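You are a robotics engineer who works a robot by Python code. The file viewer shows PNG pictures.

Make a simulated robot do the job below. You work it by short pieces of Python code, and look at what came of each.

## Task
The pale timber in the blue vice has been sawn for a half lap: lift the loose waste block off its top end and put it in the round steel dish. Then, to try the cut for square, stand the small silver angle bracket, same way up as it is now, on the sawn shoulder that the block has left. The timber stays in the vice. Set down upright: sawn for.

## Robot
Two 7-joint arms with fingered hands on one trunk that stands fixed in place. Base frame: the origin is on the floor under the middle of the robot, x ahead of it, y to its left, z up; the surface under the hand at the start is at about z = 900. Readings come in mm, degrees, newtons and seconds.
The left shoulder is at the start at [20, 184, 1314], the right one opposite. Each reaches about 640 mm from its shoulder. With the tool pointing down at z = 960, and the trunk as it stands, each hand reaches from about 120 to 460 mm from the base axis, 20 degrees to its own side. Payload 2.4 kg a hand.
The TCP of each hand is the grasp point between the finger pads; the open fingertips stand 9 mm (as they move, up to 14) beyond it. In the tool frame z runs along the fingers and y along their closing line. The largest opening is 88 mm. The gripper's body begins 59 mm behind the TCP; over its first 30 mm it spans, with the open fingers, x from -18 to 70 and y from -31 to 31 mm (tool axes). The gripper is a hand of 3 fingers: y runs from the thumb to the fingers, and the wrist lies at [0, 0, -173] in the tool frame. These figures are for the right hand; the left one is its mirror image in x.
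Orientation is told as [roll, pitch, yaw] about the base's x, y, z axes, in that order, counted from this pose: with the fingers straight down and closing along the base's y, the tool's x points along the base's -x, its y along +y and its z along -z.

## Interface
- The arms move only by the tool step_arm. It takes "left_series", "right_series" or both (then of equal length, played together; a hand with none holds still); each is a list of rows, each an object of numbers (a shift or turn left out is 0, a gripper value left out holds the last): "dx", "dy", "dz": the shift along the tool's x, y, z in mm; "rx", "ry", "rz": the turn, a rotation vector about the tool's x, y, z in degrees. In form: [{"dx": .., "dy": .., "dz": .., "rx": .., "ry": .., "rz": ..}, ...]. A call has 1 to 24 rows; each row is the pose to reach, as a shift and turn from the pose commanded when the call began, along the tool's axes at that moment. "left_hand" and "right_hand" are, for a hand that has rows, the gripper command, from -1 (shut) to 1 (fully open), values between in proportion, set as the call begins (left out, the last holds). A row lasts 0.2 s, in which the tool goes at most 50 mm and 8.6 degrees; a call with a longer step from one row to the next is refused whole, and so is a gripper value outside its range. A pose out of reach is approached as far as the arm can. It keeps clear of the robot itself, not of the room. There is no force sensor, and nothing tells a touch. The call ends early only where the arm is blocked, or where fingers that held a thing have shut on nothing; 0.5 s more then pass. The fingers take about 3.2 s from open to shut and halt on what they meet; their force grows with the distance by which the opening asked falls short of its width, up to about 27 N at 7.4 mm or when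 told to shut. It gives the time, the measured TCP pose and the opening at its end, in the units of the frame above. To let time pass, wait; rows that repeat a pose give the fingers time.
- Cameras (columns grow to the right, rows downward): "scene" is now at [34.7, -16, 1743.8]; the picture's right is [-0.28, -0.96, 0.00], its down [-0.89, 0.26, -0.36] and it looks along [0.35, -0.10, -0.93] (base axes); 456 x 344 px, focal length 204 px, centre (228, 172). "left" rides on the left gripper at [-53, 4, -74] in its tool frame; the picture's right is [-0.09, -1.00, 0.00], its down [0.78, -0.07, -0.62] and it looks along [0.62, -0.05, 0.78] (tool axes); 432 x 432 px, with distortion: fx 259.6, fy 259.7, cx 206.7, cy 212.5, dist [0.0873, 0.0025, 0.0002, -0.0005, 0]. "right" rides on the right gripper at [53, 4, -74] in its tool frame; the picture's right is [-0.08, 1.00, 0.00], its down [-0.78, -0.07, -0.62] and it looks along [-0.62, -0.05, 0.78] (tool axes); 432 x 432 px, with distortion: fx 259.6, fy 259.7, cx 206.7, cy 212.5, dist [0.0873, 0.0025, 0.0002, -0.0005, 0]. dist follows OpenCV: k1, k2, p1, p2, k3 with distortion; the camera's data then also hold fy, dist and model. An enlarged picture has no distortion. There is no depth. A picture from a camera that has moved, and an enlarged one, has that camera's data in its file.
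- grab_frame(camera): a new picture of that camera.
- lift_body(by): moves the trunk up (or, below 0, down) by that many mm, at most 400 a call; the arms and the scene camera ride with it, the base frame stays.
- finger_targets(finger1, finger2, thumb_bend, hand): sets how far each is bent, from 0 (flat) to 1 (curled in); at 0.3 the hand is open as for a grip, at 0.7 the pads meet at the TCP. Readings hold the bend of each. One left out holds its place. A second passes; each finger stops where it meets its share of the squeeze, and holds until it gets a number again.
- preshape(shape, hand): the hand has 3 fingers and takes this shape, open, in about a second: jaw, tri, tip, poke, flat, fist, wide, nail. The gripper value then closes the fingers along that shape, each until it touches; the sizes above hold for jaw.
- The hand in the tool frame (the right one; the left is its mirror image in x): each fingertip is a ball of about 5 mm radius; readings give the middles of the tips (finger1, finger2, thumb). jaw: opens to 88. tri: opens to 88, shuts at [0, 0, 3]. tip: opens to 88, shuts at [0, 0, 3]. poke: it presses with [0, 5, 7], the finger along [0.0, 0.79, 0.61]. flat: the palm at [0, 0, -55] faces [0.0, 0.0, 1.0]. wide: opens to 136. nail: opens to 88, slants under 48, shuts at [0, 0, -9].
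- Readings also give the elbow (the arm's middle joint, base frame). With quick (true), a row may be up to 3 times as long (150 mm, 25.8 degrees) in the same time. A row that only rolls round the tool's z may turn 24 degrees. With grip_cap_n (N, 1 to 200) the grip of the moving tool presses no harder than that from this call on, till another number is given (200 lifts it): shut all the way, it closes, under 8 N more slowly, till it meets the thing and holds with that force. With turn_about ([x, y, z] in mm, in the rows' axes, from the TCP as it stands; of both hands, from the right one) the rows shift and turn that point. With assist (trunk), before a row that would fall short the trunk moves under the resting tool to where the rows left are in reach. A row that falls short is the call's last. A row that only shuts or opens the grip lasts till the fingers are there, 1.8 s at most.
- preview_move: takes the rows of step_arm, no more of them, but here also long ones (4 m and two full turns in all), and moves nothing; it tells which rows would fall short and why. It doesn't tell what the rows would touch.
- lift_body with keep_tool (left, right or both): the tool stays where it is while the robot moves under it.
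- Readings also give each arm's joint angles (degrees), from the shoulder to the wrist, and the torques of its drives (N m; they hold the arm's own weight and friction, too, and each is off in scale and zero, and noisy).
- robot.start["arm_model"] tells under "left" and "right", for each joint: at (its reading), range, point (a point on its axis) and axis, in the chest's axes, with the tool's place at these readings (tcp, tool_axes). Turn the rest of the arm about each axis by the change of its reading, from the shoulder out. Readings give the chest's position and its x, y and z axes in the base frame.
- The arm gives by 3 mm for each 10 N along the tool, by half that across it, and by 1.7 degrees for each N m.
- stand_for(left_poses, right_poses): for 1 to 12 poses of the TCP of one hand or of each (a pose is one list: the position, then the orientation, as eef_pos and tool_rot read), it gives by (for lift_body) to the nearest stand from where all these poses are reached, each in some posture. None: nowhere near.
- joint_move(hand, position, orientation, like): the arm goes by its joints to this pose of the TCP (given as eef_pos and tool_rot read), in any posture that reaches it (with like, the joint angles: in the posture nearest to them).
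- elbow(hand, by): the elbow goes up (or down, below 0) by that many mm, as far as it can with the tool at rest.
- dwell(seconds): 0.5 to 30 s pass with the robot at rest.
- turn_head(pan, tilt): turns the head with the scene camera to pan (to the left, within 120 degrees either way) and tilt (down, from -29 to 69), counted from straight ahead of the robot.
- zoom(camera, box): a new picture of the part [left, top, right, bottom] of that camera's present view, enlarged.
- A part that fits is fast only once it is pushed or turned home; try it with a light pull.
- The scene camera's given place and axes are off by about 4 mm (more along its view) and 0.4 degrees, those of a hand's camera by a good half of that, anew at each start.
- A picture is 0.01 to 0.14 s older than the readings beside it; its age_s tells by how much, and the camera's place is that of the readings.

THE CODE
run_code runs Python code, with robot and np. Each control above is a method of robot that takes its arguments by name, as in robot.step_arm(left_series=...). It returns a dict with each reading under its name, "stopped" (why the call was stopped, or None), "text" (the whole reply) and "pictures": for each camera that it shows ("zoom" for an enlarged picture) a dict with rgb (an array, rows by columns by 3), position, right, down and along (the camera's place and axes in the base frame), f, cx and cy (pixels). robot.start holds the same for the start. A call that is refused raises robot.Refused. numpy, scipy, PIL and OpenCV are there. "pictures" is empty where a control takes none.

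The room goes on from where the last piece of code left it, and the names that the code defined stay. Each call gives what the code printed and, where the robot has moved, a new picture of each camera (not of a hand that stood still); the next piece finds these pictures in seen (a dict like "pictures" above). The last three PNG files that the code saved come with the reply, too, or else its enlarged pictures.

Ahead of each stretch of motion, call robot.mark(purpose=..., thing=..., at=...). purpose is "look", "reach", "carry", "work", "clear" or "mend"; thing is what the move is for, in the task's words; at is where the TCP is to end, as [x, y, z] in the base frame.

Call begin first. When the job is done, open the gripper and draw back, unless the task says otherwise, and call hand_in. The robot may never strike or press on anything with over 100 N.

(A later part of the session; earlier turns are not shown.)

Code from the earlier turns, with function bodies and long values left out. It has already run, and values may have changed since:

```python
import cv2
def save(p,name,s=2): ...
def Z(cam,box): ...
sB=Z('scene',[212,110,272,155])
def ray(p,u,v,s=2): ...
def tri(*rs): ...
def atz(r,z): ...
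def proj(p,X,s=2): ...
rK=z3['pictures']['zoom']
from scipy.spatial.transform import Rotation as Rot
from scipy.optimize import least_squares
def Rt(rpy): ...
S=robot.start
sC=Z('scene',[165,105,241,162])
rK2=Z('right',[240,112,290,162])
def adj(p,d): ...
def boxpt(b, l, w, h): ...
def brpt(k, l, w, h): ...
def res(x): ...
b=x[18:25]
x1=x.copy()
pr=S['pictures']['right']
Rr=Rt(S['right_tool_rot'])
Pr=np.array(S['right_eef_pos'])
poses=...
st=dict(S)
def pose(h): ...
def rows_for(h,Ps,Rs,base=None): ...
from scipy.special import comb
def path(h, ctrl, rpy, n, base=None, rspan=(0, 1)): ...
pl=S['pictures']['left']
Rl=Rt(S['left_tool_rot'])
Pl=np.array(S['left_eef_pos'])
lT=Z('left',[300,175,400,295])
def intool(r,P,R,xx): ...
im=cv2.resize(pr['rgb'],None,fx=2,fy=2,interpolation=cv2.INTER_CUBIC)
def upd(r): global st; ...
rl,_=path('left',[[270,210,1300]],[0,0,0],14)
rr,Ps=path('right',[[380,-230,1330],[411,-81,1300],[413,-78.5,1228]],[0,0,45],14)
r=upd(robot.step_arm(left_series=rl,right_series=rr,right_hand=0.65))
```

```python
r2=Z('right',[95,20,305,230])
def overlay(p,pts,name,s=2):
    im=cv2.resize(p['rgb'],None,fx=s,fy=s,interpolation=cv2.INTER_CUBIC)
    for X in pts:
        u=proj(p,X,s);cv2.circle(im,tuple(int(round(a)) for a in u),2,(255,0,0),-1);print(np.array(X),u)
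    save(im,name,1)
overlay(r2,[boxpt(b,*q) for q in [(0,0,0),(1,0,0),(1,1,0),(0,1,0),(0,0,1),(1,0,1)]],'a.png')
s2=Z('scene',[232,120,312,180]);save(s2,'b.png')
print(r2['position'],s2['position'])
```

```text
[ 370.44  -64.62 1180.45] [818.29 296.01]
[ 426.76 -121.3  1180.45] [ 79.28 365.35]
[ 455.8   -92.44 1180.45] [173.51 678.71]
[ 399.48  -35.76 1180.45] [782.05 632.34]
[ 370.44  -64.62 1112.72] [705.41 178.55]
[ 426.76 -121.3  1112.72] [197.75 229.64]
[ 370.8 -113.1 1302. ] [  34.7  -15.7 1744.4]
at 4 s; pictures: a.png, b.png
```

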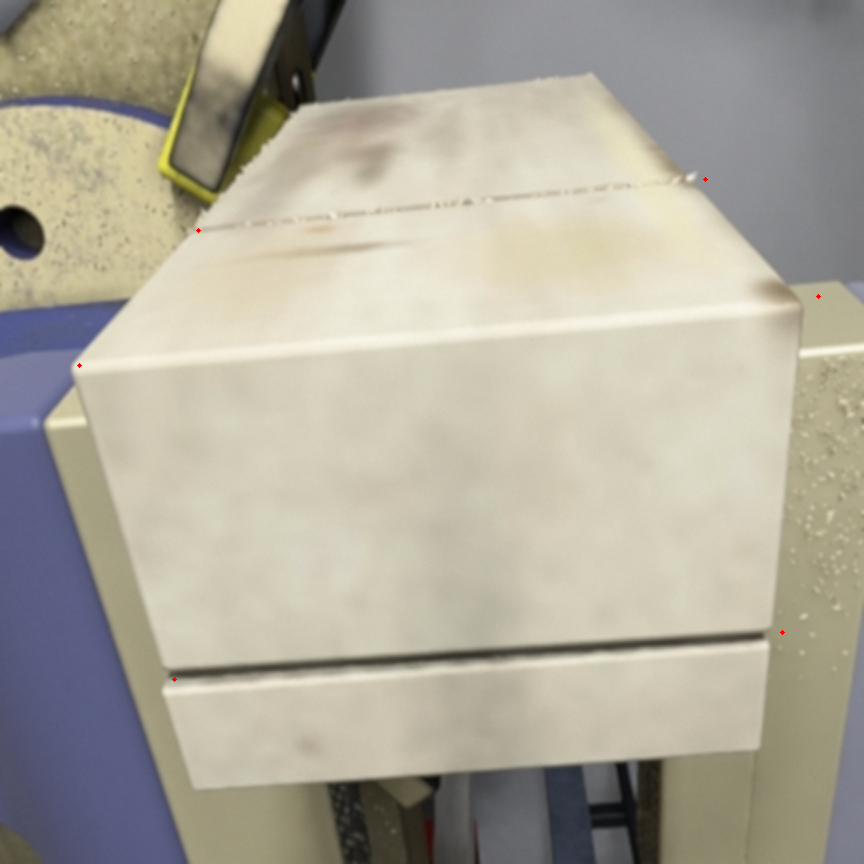

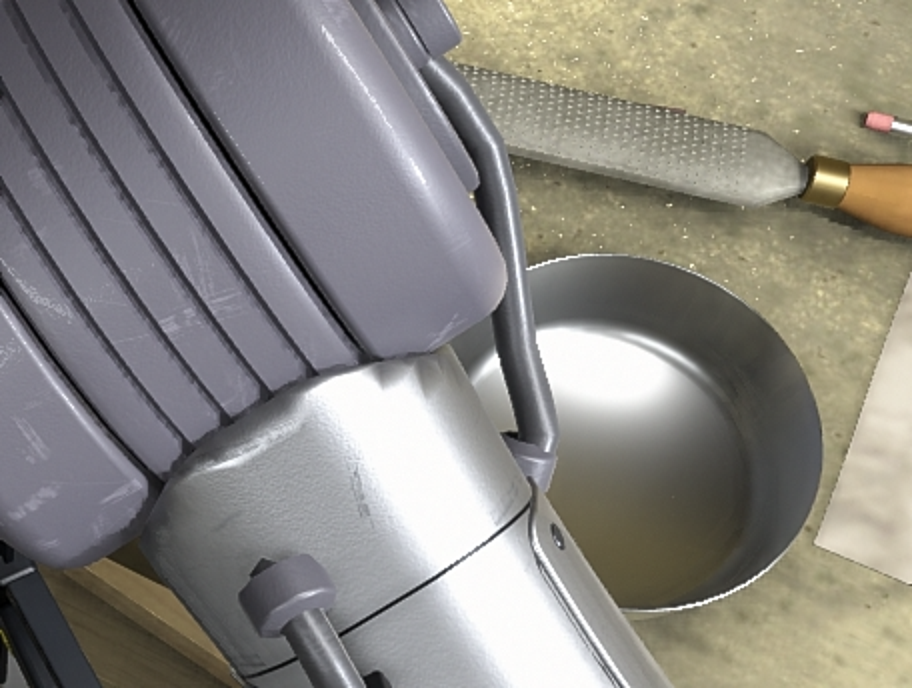

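```python
def adj(p,d):
    q=dict(p);M=np.array([p['right'],p['down'],p['along']]).T
    M2=M@Rot.from_rotvec(np.radians(d[3:6])).as_matrix()
    q['position']=np.array(p['position'])+M@d[:3]
    q['right'],q['down'],q['along']=M2.T
    return q
def res2(x):
    r=list(res(x[:42]));ds,dr=x[:6],x[6:12];b=x[18:25];D=x[32:36];V=x[42:45];e=x[45:51]
    def add(p,d,X,uv,sig=2.5): r.extend((proj(adj(p,d),X)-np.array(uv))/sig)
    for lwh,uv in [((0,0,0),(805,303)),((1,0,0),(70,367)),((1,1,0),(168,671)),((0,1,0),(772,629)),((0,0,1),(693,180)),((1,0,1),(194,231))]: add(r2,dr+e,boxpt(b,*lwh),uv,3)
    add(r2,dr+e,V,(19,232));add(sB,ds,V,(285,364));add(rK,dr,V,(730,781))
    for uv in [(530,268),(610,253),(720,283),(800,360),(823,440),(790,545),(720,598),(640,611)]:
        r.append((np.linalg.norm(atz(ray(adj(s2,ds),*uv),D[2])[:2]-D[:2])-D[3])/.6)
    r.extend(e/np.array([.5,.5,.5,.1,.1,.1]))
    return np.array(r)
f=least_squares(res2,np.r_[np.zeros(18),x1[18:],524,-173,915,np.zeros(6)]);x=f.x;sd=np.sqrt(np.diag(np.linalg.inv(f.jac.T@f.jac)))
print(x[:18].reshape(3,6));print('box',x[18:25],sd[18:25]);print('br',x[25:32],sd[25:32]);print('dish',x[32:36],sd[32:36]);print(f.fun[-32:],np.abs(f.fun).max())
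b=x[18:25];k=x[25:32];D=x[32:36];x2=x.copy()
print(boxpt(b,.5,.5,0))
q=adj(r2,x[6:12]+x[45:51])
for uv in [(163,687),(769,640),(761,748),(195,789)]: print(atz(ray(q,*uv),b[2]))
```

```text
[[ 1.94 -1.56  3.77 -0.14 -0.05  0.18]
 [ 1.45  0.56 -1.76 -0.05  0.02  0.04]
 [-0.91 -2.21 -2.53 -0.    0.2   0.01]]
box [ 370.32  -64.26 1181.4   -45.35   79.6    40.29   67.93] [1.08 0.82 1.6  0.22 0.55 0.38 0.68]
br [ 430.59 -253.72  899.66   77.03   59.23   39.88   57.27] [1.62 1.29 2.58 0.39 0.5  0.44 1.07]
dish [ 326.77 -366.77  942.54   74.43] [1.33 1.49 2.57 0.4 ]
[-0.38 -0.93  1.14 -0.07 -0.6   0.98 -0.68 -0.01  0.9   0.45 -0.33 -0.17
 -0.06  0.   -0.1  -0.17 -0.01 -0.13 -0.35  0.08  0.58  0.92 -0.56 -0.65
  0.61  0.41  0.07 -0.04  0.15 -0.14  0.03  0.  ] 1.6697478450383414
[ 412.62  -78.42 1181.4 ]
[ 457.04  -91.85 1181.4 ]
[ 400.16  -34.75 1181.4 ]
[ 412.39  -22.06 1181.4 ]
[ 469.55  -79.35 1181.4 ]
at 4 s; pictures: none, as the robot has not moved
```

```python
rr,Ps=path('right',[[412.6,-78.4,1171.5]],[0,0,44.65],5)
upd(robot.step_arm(right_series=rr,right_hand=0.5))
r=upd(robot.step_arm(right_series=[{}],right_hand=-1,grip_cap_n=20))
```

```text
t 5.6 stopped None R [415.7, -77.3, 1171.2] [0.2, 0.0, 44.9] w 101.7 [0.22, 0.22, 0.11] [[7.8, 55.4, -0.6], [-7.8, 56.6, -1.2], [0.9, -56.7, -1.2]] chest [0.3, -0.3, 1314.3]
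t 7.3 stopped None R [416.1, -76.8, 1173.4] [0.0, 0.0, 45.0] w 79.6 [0.34, 0.34, 0.34] [[8.3, 44.8, 4.3], [-7.8, 45.8, 4.1], [0.2, -42.7, 4.0]] chest [0.3, -0.5, 1314.2]
at 7 s; pictures: scene, right
```

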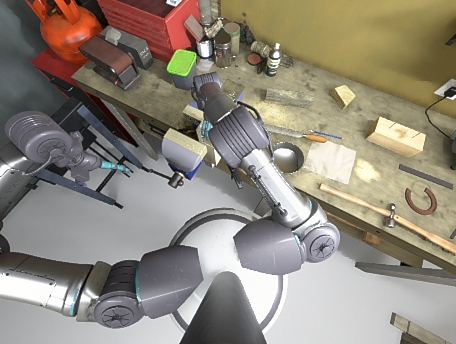

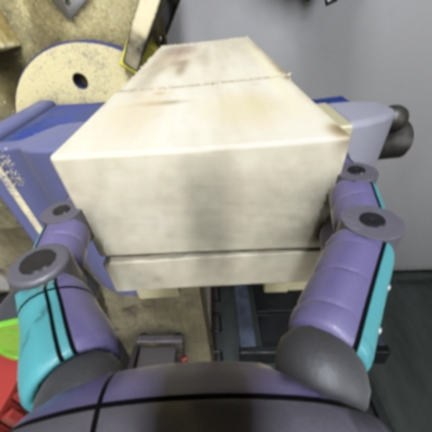

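```python
r3=Z('right',[30,20,400,390]);
P,R=pose('right')
overlay(r3,[boxpt(b,*q) for q in [(0,0,0),(1,0,0),(1,1,0),(0,1,0),(0,0,1),(1,0,1)]]+[P+R@np.array(t) for t in st['right_fingertips']],'a.png')
save(Z('right',[270,150,400,280]),'b.png')
print(robot.preview_move(right_series=[{}])['text'])
```

```text
[ 370.32  -64.26 1181.4 ] [793.3  268.15]
[ 426.26 -120.89 1181.4 ] [ 71.72 320.85]
[ 454.92  -92.58 1181.4 ] [180.99 559.93]
[ 398.98  -35.94 1181.4 ] [712.67 531.69]
[ 370.32  -64.26 1113.47] [626.69 127.13]
[ 426.26 -120.89 1113.47] [218.29 161.83]
[ 378.55  -50.99 1169.1 ] [745.99 336.76]
[ 389.23  -38.9  1169.3 ] [727.84 431.04]
[ 446.15 -107.13 1169.4 ] [143.62 428.47]
every row is in reach
right fingertips at the last pose, as now bent (base frame): [[377.0, -52.0, 1167.0], [389.0, -40.0, 1167.0], [445.0, -108.0, 1167.0]]
at 7 s; pictures: scene, a.png, b.png
```

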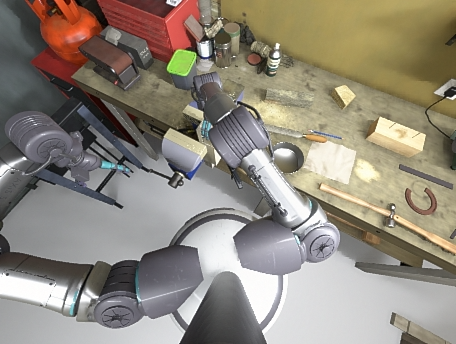

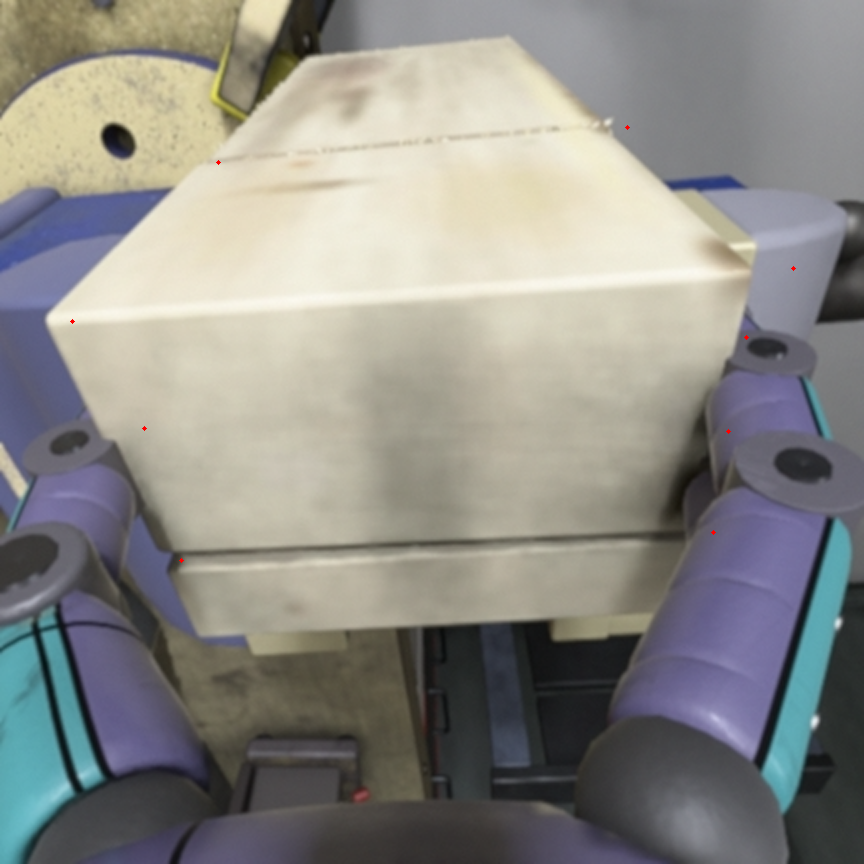

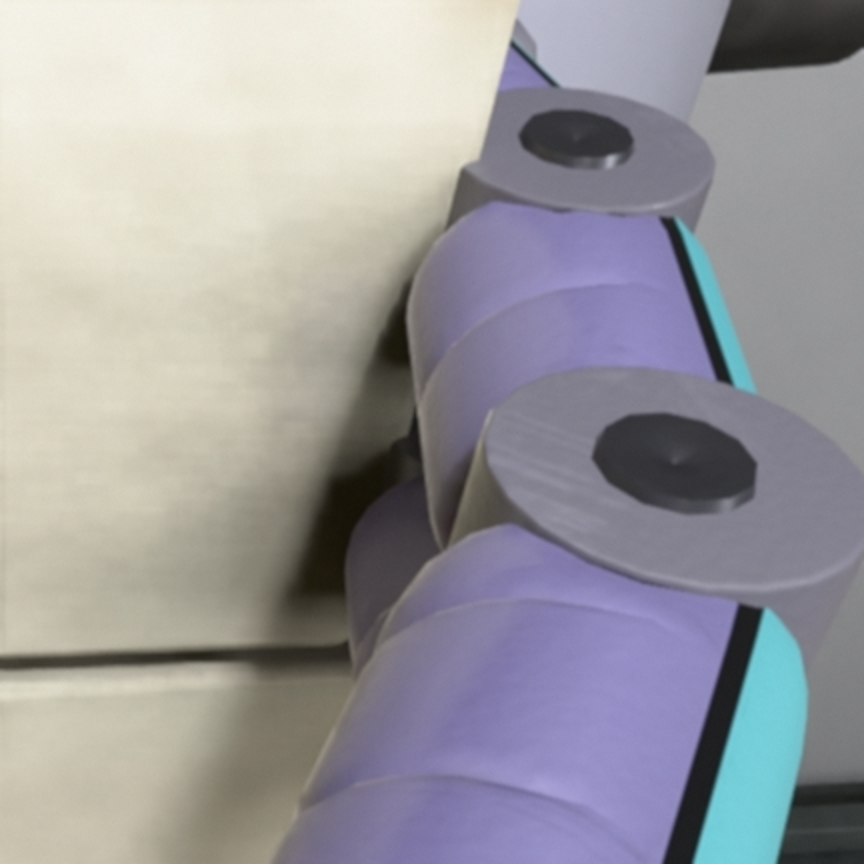

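```python
cmd=[np.array([414.7,-77.7,1171.3]),Rt([0,0,45.05])]
def go(ctrl,rpy,n,rspan=(0,1),preview=False,**kw):
    global cmd
    rr,Ps=path('right',ctrl,rpy,n,base=cmd,rspan=rspan)
    if preview:
        print(Ps);print(robot.preview_move(right_series=rr)['text']);return
    r=upd(robot.step_arm(right_series=rr,**kw))
    cmd=[np.array(ctrl[-1],float),Rt(rpy)]
    if r['stopped'] or 'short' in r['text']: print(r['text'])
    return r
ctrl=[[411,-82,1225],[365,-170,1235],[327,-367,1180],[326.8,-366.8,1090]]
rr,Ps=path('right',ctrl,[0,0,15],17,base=cmd,rspan=(.22,1));print(Ps)
t=robot.preview_move(right_series=rr)['text'];print(t)
if t.startswith('every row'):
    robot.mark(purpose='carry',thing='waste block',at=[329,-366,962])
    go(ctrl,[0,0,15],17,rspan=(.22,1))
```

```text
[[ 414.37  -78.15 1174.95]
 [ 412.56  -81.26 1184.76]
 [ 407.76  -91.05 1196.8 ]
 [ 400.2  -108.66 1205.99]
 [ 391.27 -131.95 1210.7 ]
 [ 381.86 -158.92 1211.33]
 [ 372.46 -188.16 1208.44]
 [ 363.41 -218.48 1202.45]
 [ 354.96 -248.78 1193.67]
 [ 347.32 -277.96 1182.38]
 [ 340.68 -304.85 1168.81]
 [ 335.21 -328.2  1153.27]
 [ 331.09 -346.65 1136.32]
 [ 328.45 -358.98 1119.15]
 [ 327.19 -365.02 1104.03]
 [ 326.83 -366.68 1093.69]
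 [ 326.8  -366.8  1090.  ]]
every row is in reach
right fingertips at the last pose, as now bent (base frame): [[307.0, -325.0, 1086.0], [322.0, -321.0, 1086.0], [337.0, -408.0, 1085.0]]
t 11.0 stopped None R [325.8, -365.7, 1089.0] [0.0, 0.0, 14.8] w 79.1 [0.34, 0.34, 0.35] [[8.3, 44.8, 4.3], [-7.8, 45.8, 4.1], [0.2, -42.7, 4.0]] chest [0.0, -0.7, 1312.5]
at 11 s; pictures: scene, right
```

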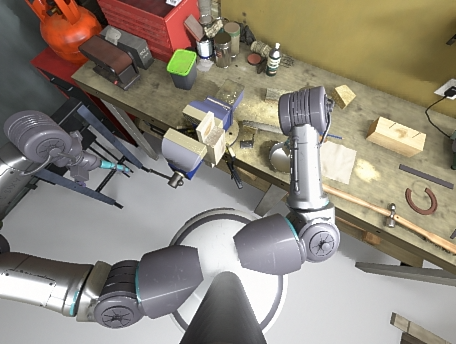

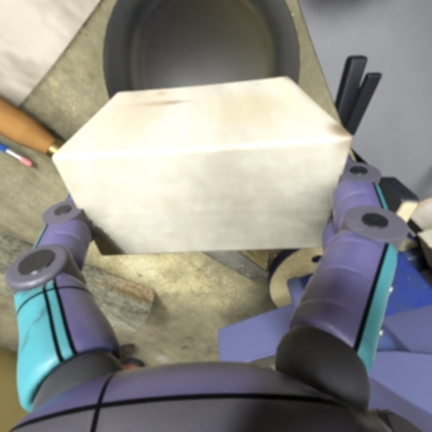

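```python
s3=Z('scene',[180,100,256,157]);s4=Z('scene',[222,122,282,167])
save(s3,'a.png');save(s4,'b.png')
r4=Z('right',[30,0,400,370]);P4,R4=pose('right');save(r4,'c.png')
print(s3['position'])
```

```text
[  34.8  -16.  1743. ]
at 11 s; pictures: a.png, b.png, c.png
```

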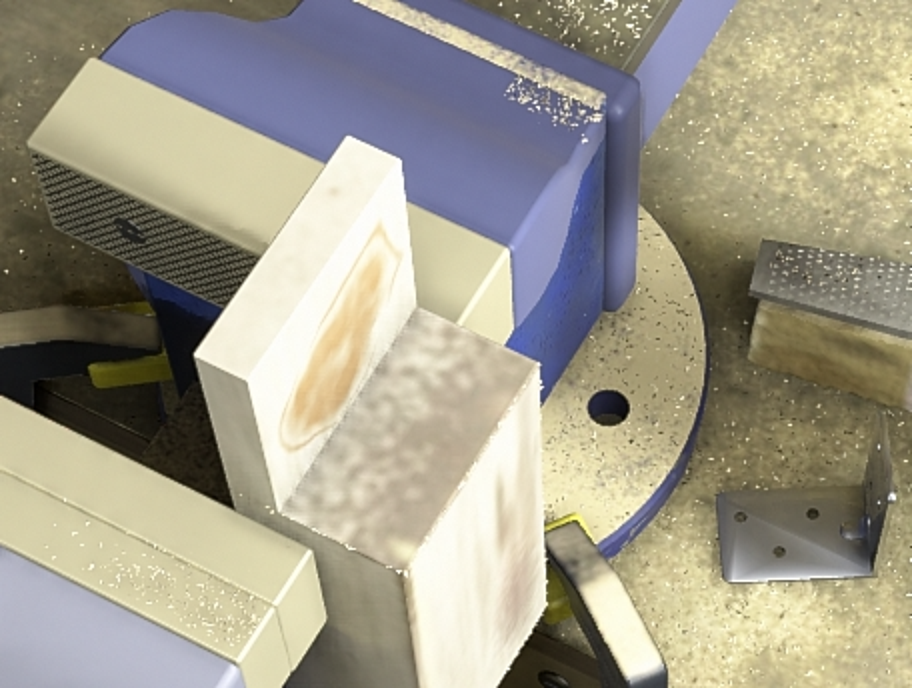

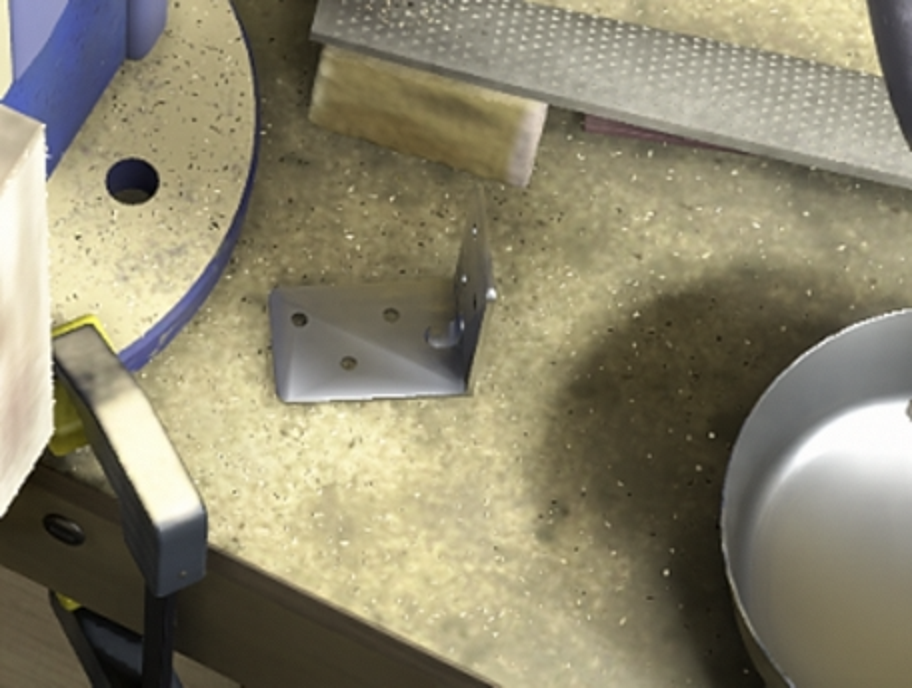

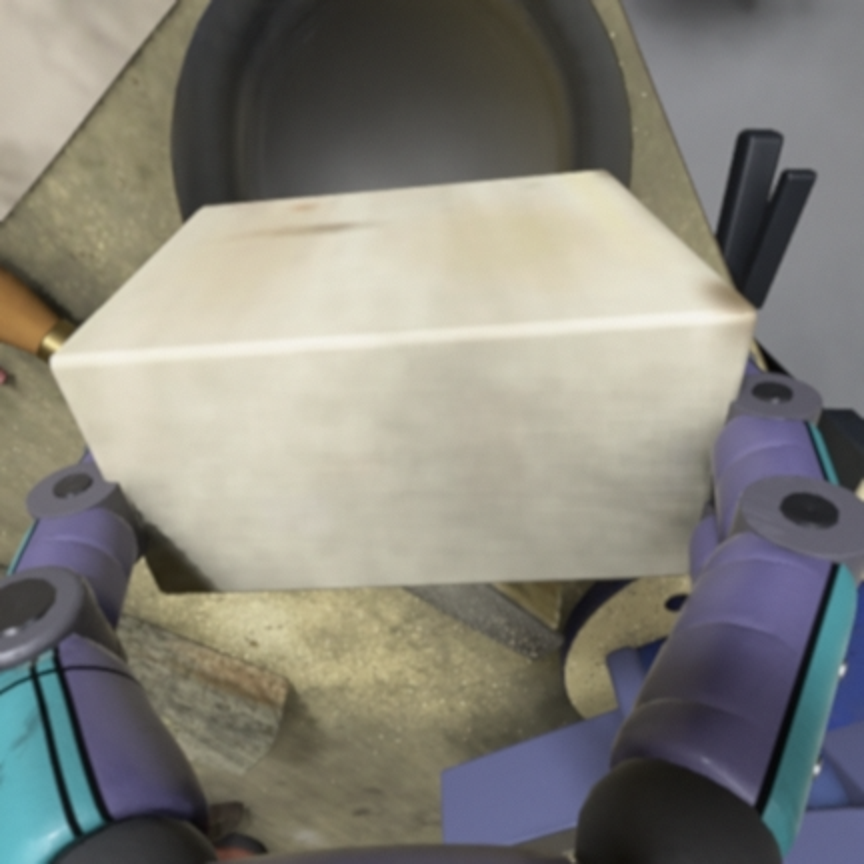

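```python
dr=x2[6:12]
def fitblock(p,P,R,obs):
    q=adj(p,dr)
    def rs(y):
        M=Rot.from_rotvec(np.radians(y[3:])).as_matrix();o=[]
        for (sx,sy,h),uv in obs:
            X=P+R@(y[:3]+M@np.array([sx*b[5]/2,sy*b[4]/2,h*b[6]]));o.extend(proj(q,X)-uv)
        return o
    f=least_squares(rs,[0,0,-8,0,0,0]);return f.x,f.fun
print(fitblock(r4,P4,R4,[((1,1,0),(759,314)),((1,-1,0),(49,361)),((-1,-1,0),(162,593)),((1,1,1),(604,169)),((1,-1,1),(202,206))]))
print(fitblock(r3,P,R,[((1,1,0),(754,270)),((1,-1,0),(45,319)),((-1,-1,0),(163,551)),((1,1,1),(606,125)),((1,-1,1),(205,162))]))
q=adj(s3,x2[:6])
for uv in [(407,573),(540,362),(418,305),(281,512)]: print(atz(ray(q,*uv),b[2]-b[6]))
q=adj(s4,x2[:6])
print(tri(ray(q,493,292),ray(adj(rK2,dr),307,397)),tri(ray(q,483,182),ray(adj(rK2,dr),214,735)))
q=adj(r4,dr)
for uv in [(171,140),(632,140),(205,8),(600,10)]: print(np.linalg.norm(atz(ray(q,*uv),D[2])[:2]-D[:2]))
```

```text
(array([  2.78,  -0.01, -10.6 ,   0.13,   0.3 ,   0.8 ]), array([-2.36, -1.64,  1.08, -0.28,  0.14,  4.22,  2.34,  1.71, -0.19,
       -3.74]))
(array([ 3.86, -0.95, -8.33, -0.51,  0.35,  0.27]), array([-1.5 , -1.25,  1.8 ,  0.23, -1.37,  2.29,  2.35,  0.72, -1.03,
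       -1.79]))
[ 369.6   -64.86 1113.47]
[ 426.53 -121.09 1113.47]
[ 456.1   -91.48 1113.47]
[ 399.2   -34.95 1113.47]
(array([ 430.12, -252.94,  961.19]), [0.9, 0.9]) (array([ 467.05, -262.14,  960.86]), [0.6, 0.6])
76.0216629453161
72.53105977719835
75.72749403424585
73.79910485301205
at 11 s; pictures: none, as the robot has not moved
```

```python
Mc=np.array([pr['right'],pr['down'],pr['along']]).T
Rct=Rr.T@Mc; pct=Rr.T@(np.array(pr['position'])-Pr);print(pct,Rct)
upd(robot.lift_body(by=-105))
cmd[0]=cmd[0]+[0,0,-105]
print(robot.preview_move(right_series=[{}])['text'])
r5=Z('right',[30,0,400,370]);save(r5,'a.png');print(r5['position'],r4['position'])
s5=Z('scene',[252,112,332,172]);save(s5,'b.png')
```

```text
[ 52.59   4.59 -73.  ] [[-0.09 -0.78 -0.62]
 [ 1.   -0.07 -0.05]
 [ 0.   -0.62  0.78]]
t 12.8 stopped None R [326.1, -365.6, 985.8] [0.0, -0.1, 14.8] w 79.1 [0.34, 0.34, 0.35] [[8.3, 44.8, 4.3], [-7.8, 45.8, 4.1], [0.2, -42.7, 4.0]] chest [1.0, 0.6, 1208.1]
every row is in reach
right fingertips at the last pose, as now bent (base frame): [[306.0, -324.0, 982.0], [321.0, -320.0, 982.0], [336.0, -407.0, 981.0]]
[ 273.6 -375.4 1059.8] [ 274.1 -376.  1164.4]
at 13 s; pictures: scene, right, left, a.png, b.png
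```

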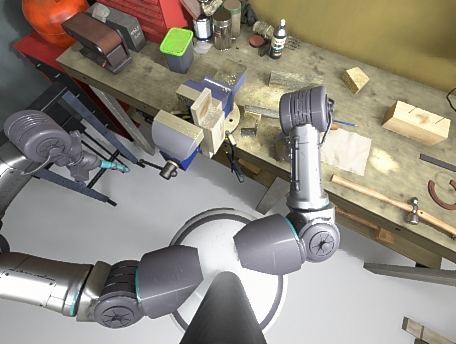

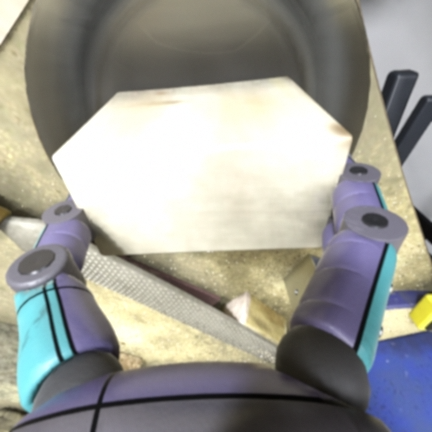

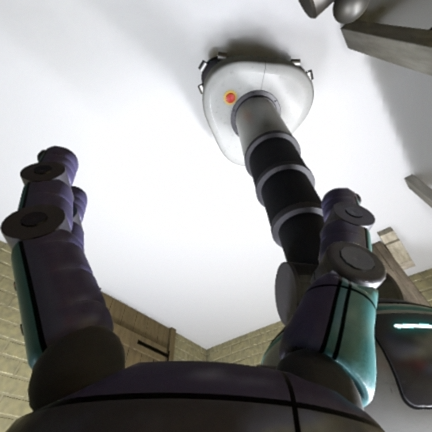

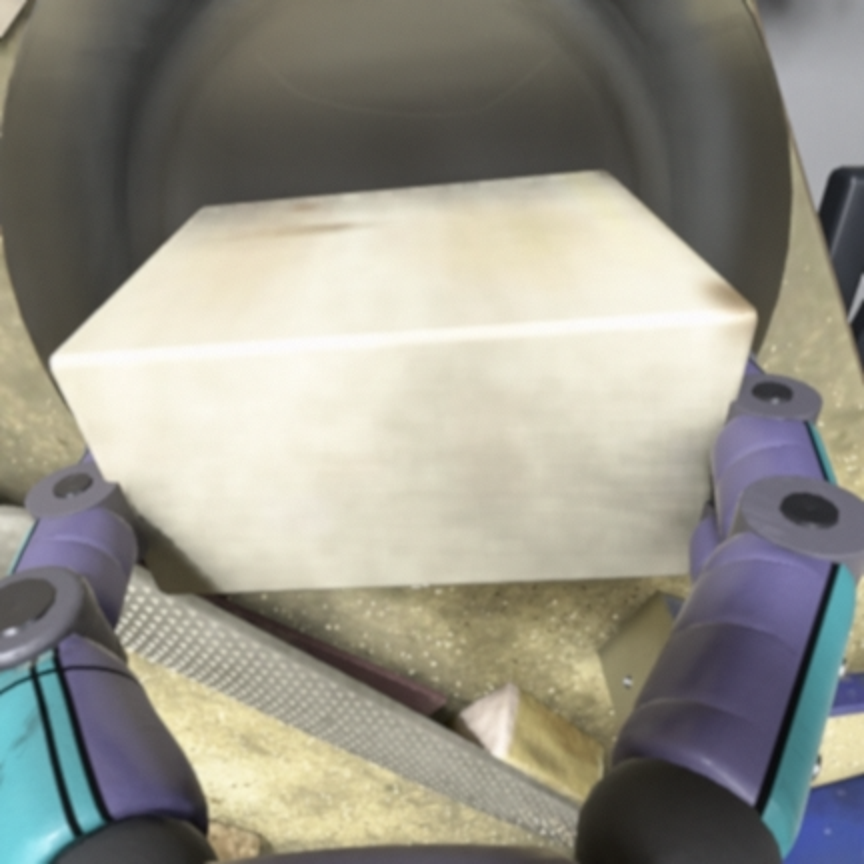

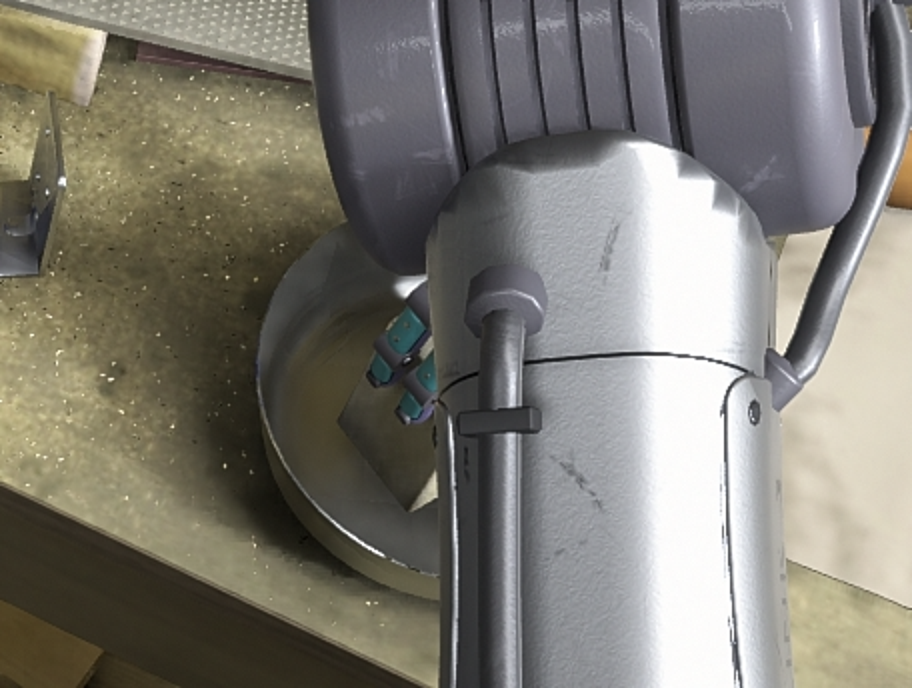

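```python
P5,R5=pose('right')
print(fitblock(r5,P5,R5,[((1,1,0),(759,314)),((1,-1,0),(49,361)),((-1,-1,0),(162,593)),((1,1,1),(604,169)),((1,-1,1),(202,206))]))
print(tri(ray(adj(r5,dr),665,592),ray(adj(rK2,dr),222,204)),tri(ray(adj(r5,dr),597,648),ray(adj(rK2,dr),138,525)))
rP=Z('right',[0,0,72,72]);save(rP,'a.png')
rQ=Z('right',[265,240,337,312]);save(rQ,'b.png')
print(st['right_joint torques'])
```

```text
(array([ 3.31,  0.58, -9.28,  0.22,  0.32,  0.8 ]), array([-2.36, -1.65,  1.1 , -0.27,  0.11,  4.22,  2.35,  1.71, -0.2 ,
       -3.74]))
(array([ 428.72, -253.38,  902.55]), [1.0, 1.0]) (array([ 470.51, -262.32,  896.85]), [0.3, 0.3])
[6.0, -0.82, -0.89, -1.97, 0.05, -0.02, 0.04]
at 13 s; pictures: a.png, b.png
```

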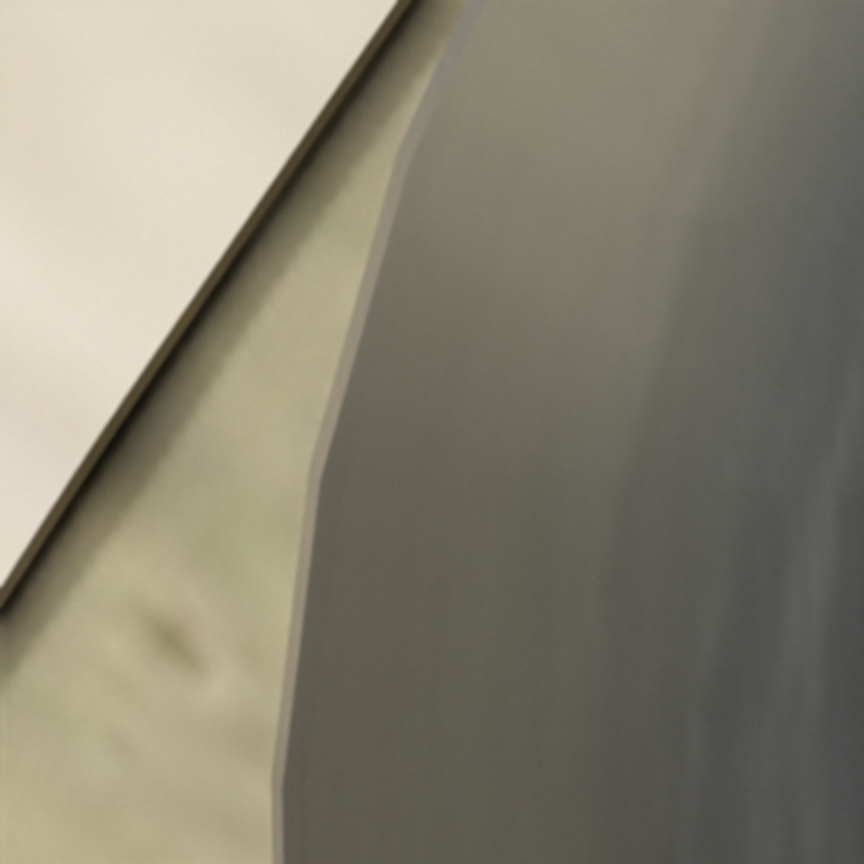

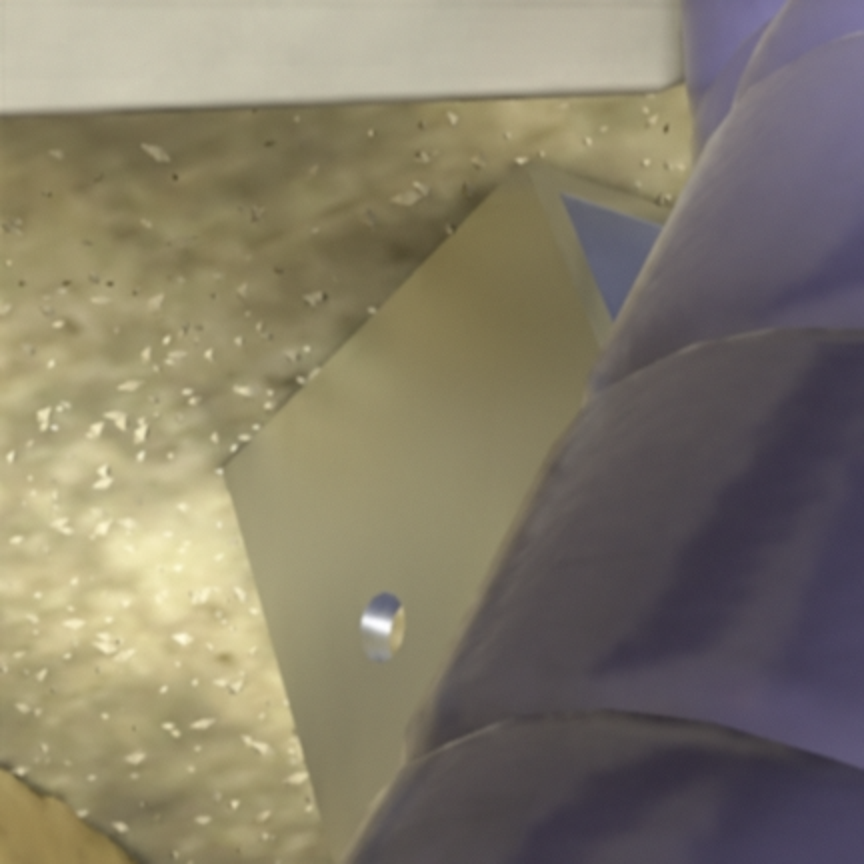

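```python
print(tri(ray(adj(rQ,dr),525,164),ray(adj(rK2,dr),222,204)),tri(ray(adj(rQ,dr),222,470),ray(adj(rK2,dr),138,525)))
go([[329.5,-366.3,960]],[0,0,15],5)
print(st['right_joint torques'])
r6=Z('right',[30,0,400,370]);save(r6,'a.png');print(r6['position'])
```

```text
(array([ 430.67, -253.51,  899.22]), [0.1, 0.1]) (array([ 469.76, -262.81,  898.97]), [0.0, 0.0])
t 14.3 stopped None R [327.1, -366.6, 961.6] [-0.1, -0.1, 14.8] w 79.1 [0.34, 0.34, 0.35] [[8.3, 44.8, 4.3], [-7.8, 45.8, 4.1], [0.2, -42.7, 4.0]] chest [0.8, 0.8, 1208.2]
[4.94, -1.19, -0.39, -1.13, 0.11, -0.03, 0.07]
[ 275.  -374.2 1035.9]
at 14 s; pictures: scene, right, a.png
```

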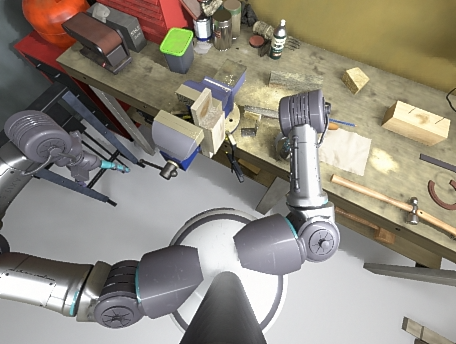

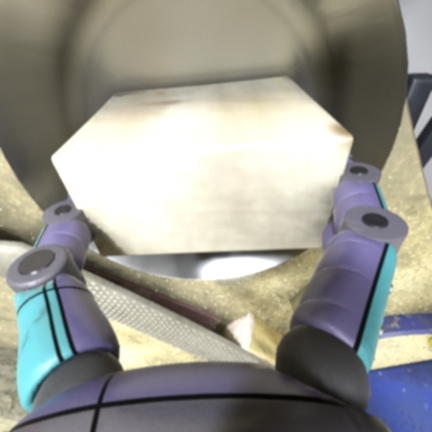

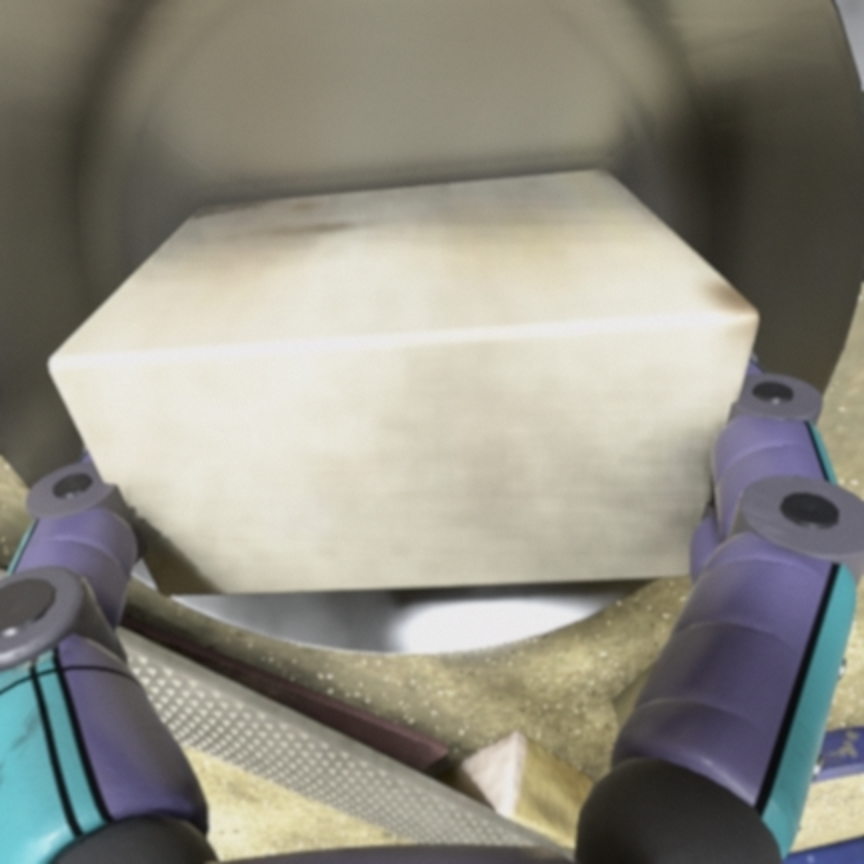

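```python
ctrl=[[329.5,-366.3,1030],[335,-360,1040],[430,-275,1045],[450.5,-256.9,1000]]
rr,Ps=path('right',ctrl,[0,0,-13.2],12,base=cmd,rspan=(.2,1));print(Ps)
t=robot.preview_move(right_series=rr)['text'];print(t)
print(robot.preview_move(right_series=path('right',[[450.5,-256.9,944]],[0,0,-13.2],12,base=cmd)[0])['text'])
if t.startswith('every row'):
    robot.mark(purpose='clear',thing='waste block',at=[329.5,-366.3,960])
    upd(robot.step_arm(right_series=[{}],right_hand=0.5))
    if st['right_width']>95:
        robot.mark(purpose='reach',thing='small silver angle bracket',at=[450.5,-256.9,944])
        go(ctrl,[0,0,-13.2],12,rspan=(.2,1))
```

```text
[[ 329.51 -366.29  964.37]
 [ 329.72 -366.07  976.45]
 [ 331.25 -364.59  994.56]
 [ 338.33 -357.96 1015.  ]
 [ 354.53 -343.11 1028.21]
 [ 374.58 -324.92 1032.71]
 [ 394.99 -306.52 1032.07]
 [ 414.04 -289.42 1027.85]
 [ 430.24 -274.92 1020.8 ]
 [ 442.1  -264.35 1011.89]
 [ 448.63 -258.56 1003.58]
 [ 450.5  -256.9  1000.  ]]
every row is in reach
right fingertips at the last pose, as now bent (base frame): [[451.0, -211.0, 997.0], [467.0, -214.0, 997.0], [439.0, -298.0, 997.0]]
every row is in reach
right fingertips at the last pose, as now bent (base frame): [[451.0, -210.0, 941.0], [467.0, -214.0, 941.0], [439.0, -298.0, 941.0]]
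t 15.9 stopped None R [327.5, -366.5, 959.6] [0.1, 0.0, 14.9] w 103.9 [0.2, 0.2, 0.07] [[8.3, 56.9, -1.4], [-8.2, 56.4, -1.6], [-0.1, -57.4, -1.3]] chest [1.0, 0.6, 1208.1]
t 18.7 stopped None R [448.9, -257.0, 1001.5] [0.0, 0.2, -13.1] w 103.7 [0.2, 0.2, 0.07] [[8.3, 56.9, -1.4], [-8.2, 56.4, -1.6], [-0.1, -57.4, -1.3]] chest [1.0, 0.7, 1208.1]
at 19 s; pictures: scene, right
```

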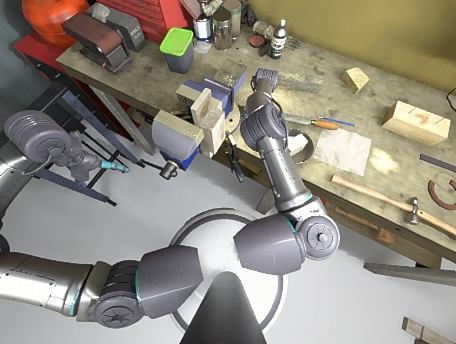

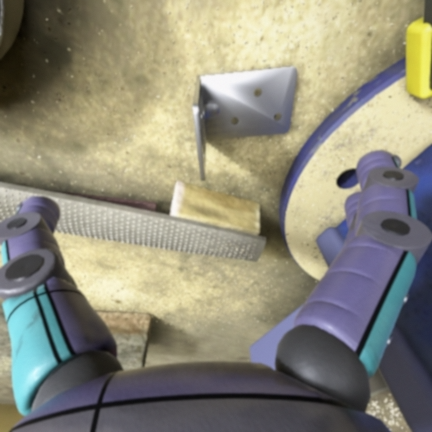

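```python
r7=Z('right',[170,55,310,195]);P7,R7=pose('right')
overlay(adj(r7,dr),[brpt(k,*a) for a in [(0,0,0),(k[4],0,2.5),(k[4],k[5],2.5),(1.25,0,k[6]),(1.25,k[5],k[6])]],'a.png')
```

```text
[ 430.59 -253.72  899.66] [170.3  135.99]
[ 443.88 -196.    902.16] [783.6   82.81]
[ 482.75 -204.95  902.16] [739.11 484.3 ]
[ 430.87 -252.5   956.93] [163.4  307.81]
[ 469.74 -261.45  956.93] [214.96 784.39]
at 19 s; pictures: a.png
```

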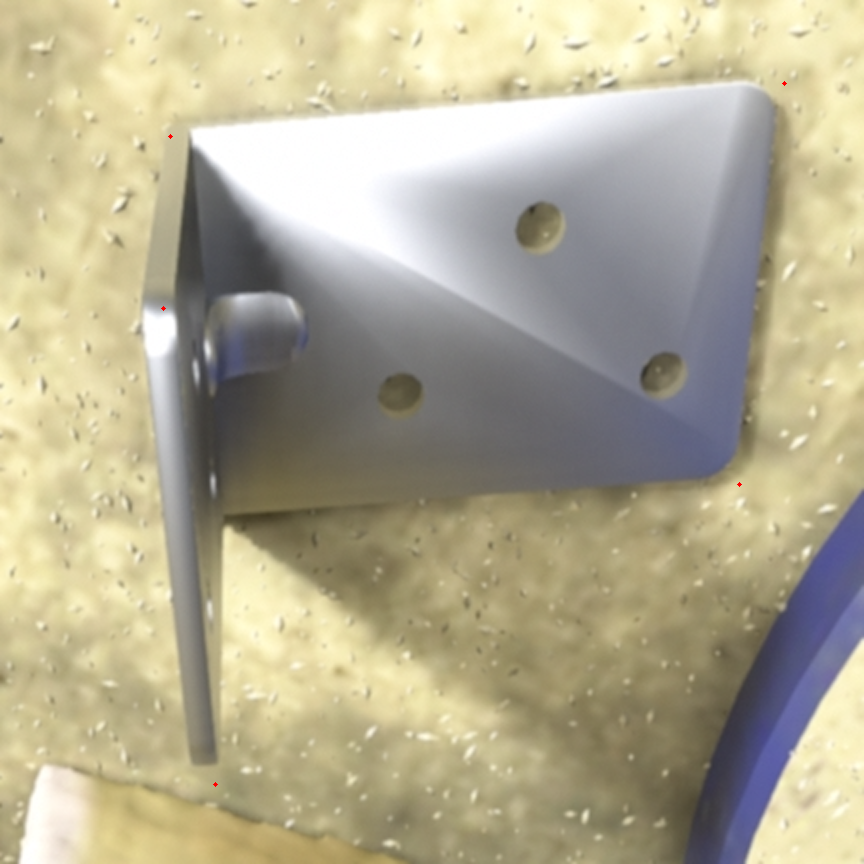

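```python
def rb(k):
    r=[]
    def add(p,X,uv,sig=3): r.extend((proj(adj(p,dr),X)-np.array(uv))/sig)
    add(r7,brpt(k,0,0,0),(167,123));add(r7,brpt(k,k[4],0,2.4),(779,79));add(r7,brpt(k,k[4],k[5],2.4),(733,477))
    add(r7,brpt(k,1.2,0,k[6]),(158,320),6);add(r7,brpt(k,1.2,k[5],k[6]),(204,778),6);add(r7,brpt(k,2.4,k[5],2.4),(224,515))
    add(rK2,brpt(k,0,0,0),(222,204),5);add(rK2,brpt(k,0,k[5],0),(138,525),5)
    add(rK2,brpt(k,k[4],0,2.5),(714,281),5);add(rK2,brpt(k,k[4],k[5],2.5),(614,598),5)
    add(rK2,brpt(k,1.25,0,k[6]),(307,402),5);add(rK2,brpt(k,1.25,k[5],k[6]),(214,735),5)
    add(rQ,brpt(k,0,0,0),(525,164),5);add(rQ,brpt(k,0,k[5],0),(222,470),5)
    return r
f=least_squares(rb,k);k=f.x;print(k,f.fun);G=brpt(k,1.2,k[5]/2,0);print(G)
print(robot.preview_move(right_series=[{}])['text'], P7+R7@np.array(st['right_fingertips'][2]), cmd[0]+cmd[1]@np.array(st['right_fingertips'][2]))
print(robot.preview_move(right_series=rows_for('right',[[450,-257,1100],[430,-180,1200],[428,-102,1190],[433,-98,1156]],[Rt([0,0,a]) for a in(0,30,45,45)],cmd))['text'])
```

```text
[ 429.89 -253.88  899.79   76.67   59.17   39.44   59.39] [-0.22  2.12  0.34  0.33  0.38  0.53 -0.32 -1.93  0.39  1.68 -0.19  0.89
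 -0.32 -1.07  0.02 -1.79 -0.24 -0.23 -0.88 -1.25  0.32 -0.75  0.1   0.05
  0.17 -0.23  1.29 -0.55]
[ 449.35 -257.26  899.79]
every row is in reach
right fingertips at the last pose, as now bent (base frame): [[454.0, -200.0, 1002.0], [470.0, -204.0, 1002.0], [436.0, -312.0, 1003.0]] [ 435.99 -312.93 1002.8 ] [ 437.49 -312.81 1001.3 ]
every row is in reach
right fingertips at the last pose, as now bent (base frame): [[387.0, -63.0, 1158.0], [398.0, -52.0, 1158.0], [472.0, -138.0, 1159.0]]
at 19 s; pictures: scene
```

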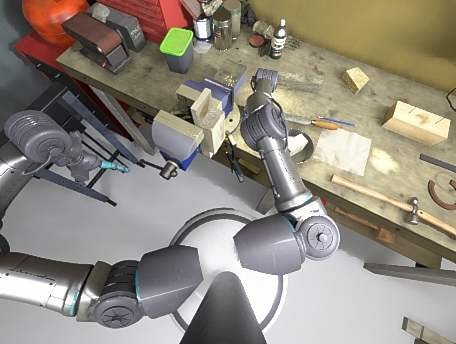

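```python
cmd[0]=np.array([449.2,-256.6,1001.2])
go([[449.4,-257.2,943]],[0,0,-13.3],7,right_hand=-0.62)
print(st['right_joint torques'])
r=upd(robot.step_arm(right_series=[{}],right_hand=-1,grip_cap_n=200))
print(st['right_joint torques'])
r8=Z('right',[90,60,360,330]);P8,R8=pose('right')
overlay(adj(r8,dr),[brpt(k,*a) for a in [(0,0,0),(k[4],0,2.5),(k[4],k[5],2.5),(1.25,0,k[6]),(1.25,k[5],k[6])]],'a.png')
```

```text
t 20.5 stopped None R [449.7, -256.7, 942.1] [-0.2, -0.1, -13.6] w 29.9 [0.58, 0.58, 0.55] [[8.7, 19.2, 3.4], [-7.5, 19.2, 4.1], [0.1, -22.8, 3.6]] chest [1.1, 0.7, 1208.1]
[8.18, -0.12, -1.06, -1.53, 0.0, 0.05, 0.07]
t 22.4 stopped None R [449.8, -256.7, 942.3] [-0.1, -0.1, -13.6] w 0.3 [0.71, 0.71, 0.71] [[7.7, 4.1, 3.2], [-8.0, 4.5, 2.8], [0.3, -4.4, 1.3]] chest [1.0, 0.7, 1208.1]
[8.05, 0.6, -1.07, -1.48, -0.01, 0.05, 0.04]
[ 429.89 -253.88  899.79] [344.66 132.61]
[ 443.52 -196.31  902.29] [802.99  95.4 ]
[ 481.9  -205.4   902.29] [747.12 362.76]
[ 430.17 -252.67  959.18] [339.   353.83]
[ 468.55 -261.76  959.18] [381.36 672.1 ]
at 22 s; pictures: scene, right, a.png
```

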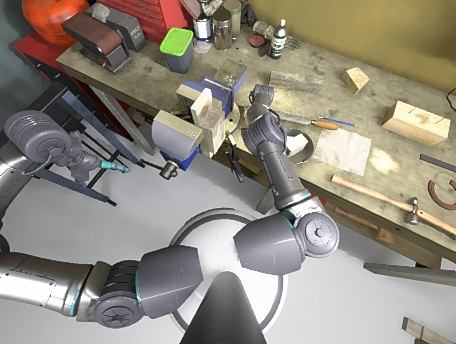

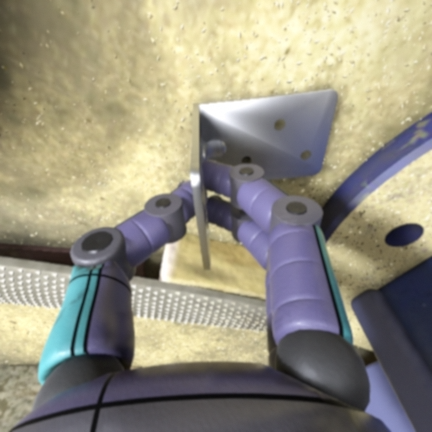

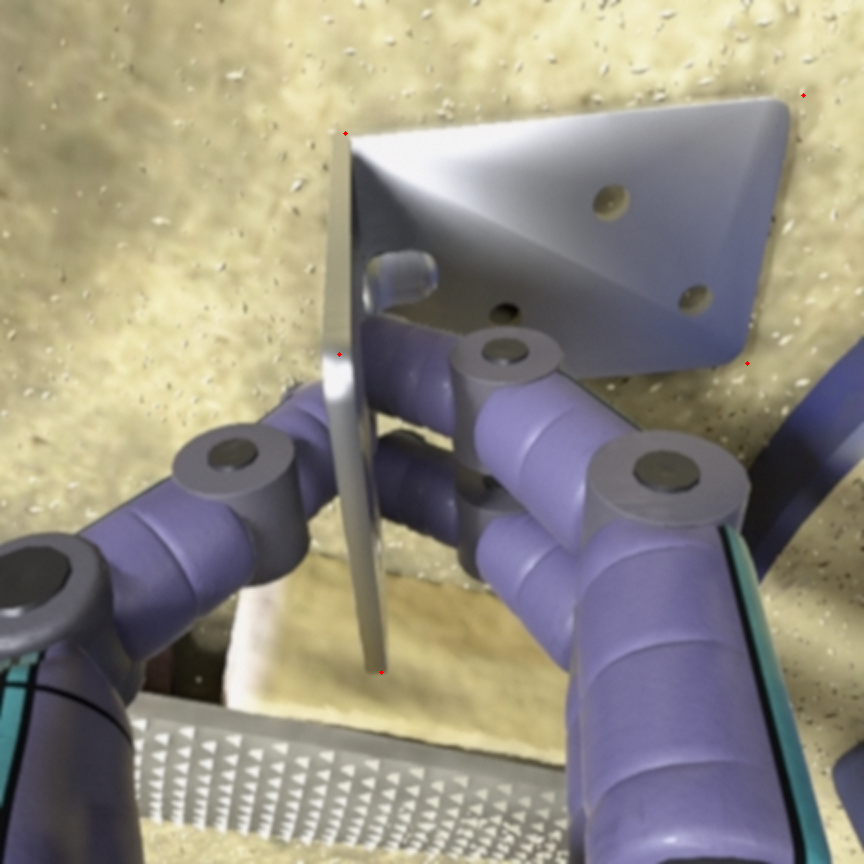

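```python
robot.mark(purpose='carry',thing='small silver angle bracket',at=[432,-99,1156])
go([[449.4,-257.2,985]],[0,0,-13.3],5)
r9=Z('right',[90,60,360,330]);P9,R9=pose('right');save(r9,'a.png')
```

```text
t 23.9 stopped None R [450.2, -256.8, 983.6] [-0.2, -0.1, -13.6] w 0.7 [0.69, 0.69, 0.72] [[8.4, 6.2, 3.7], [-7.4, 5.7, 3.9], [-0.1, -0.1, -2.4]] chest [0.4, -0.1, 1206.9]
at 24 s; pictures: scene, right, a.png
```

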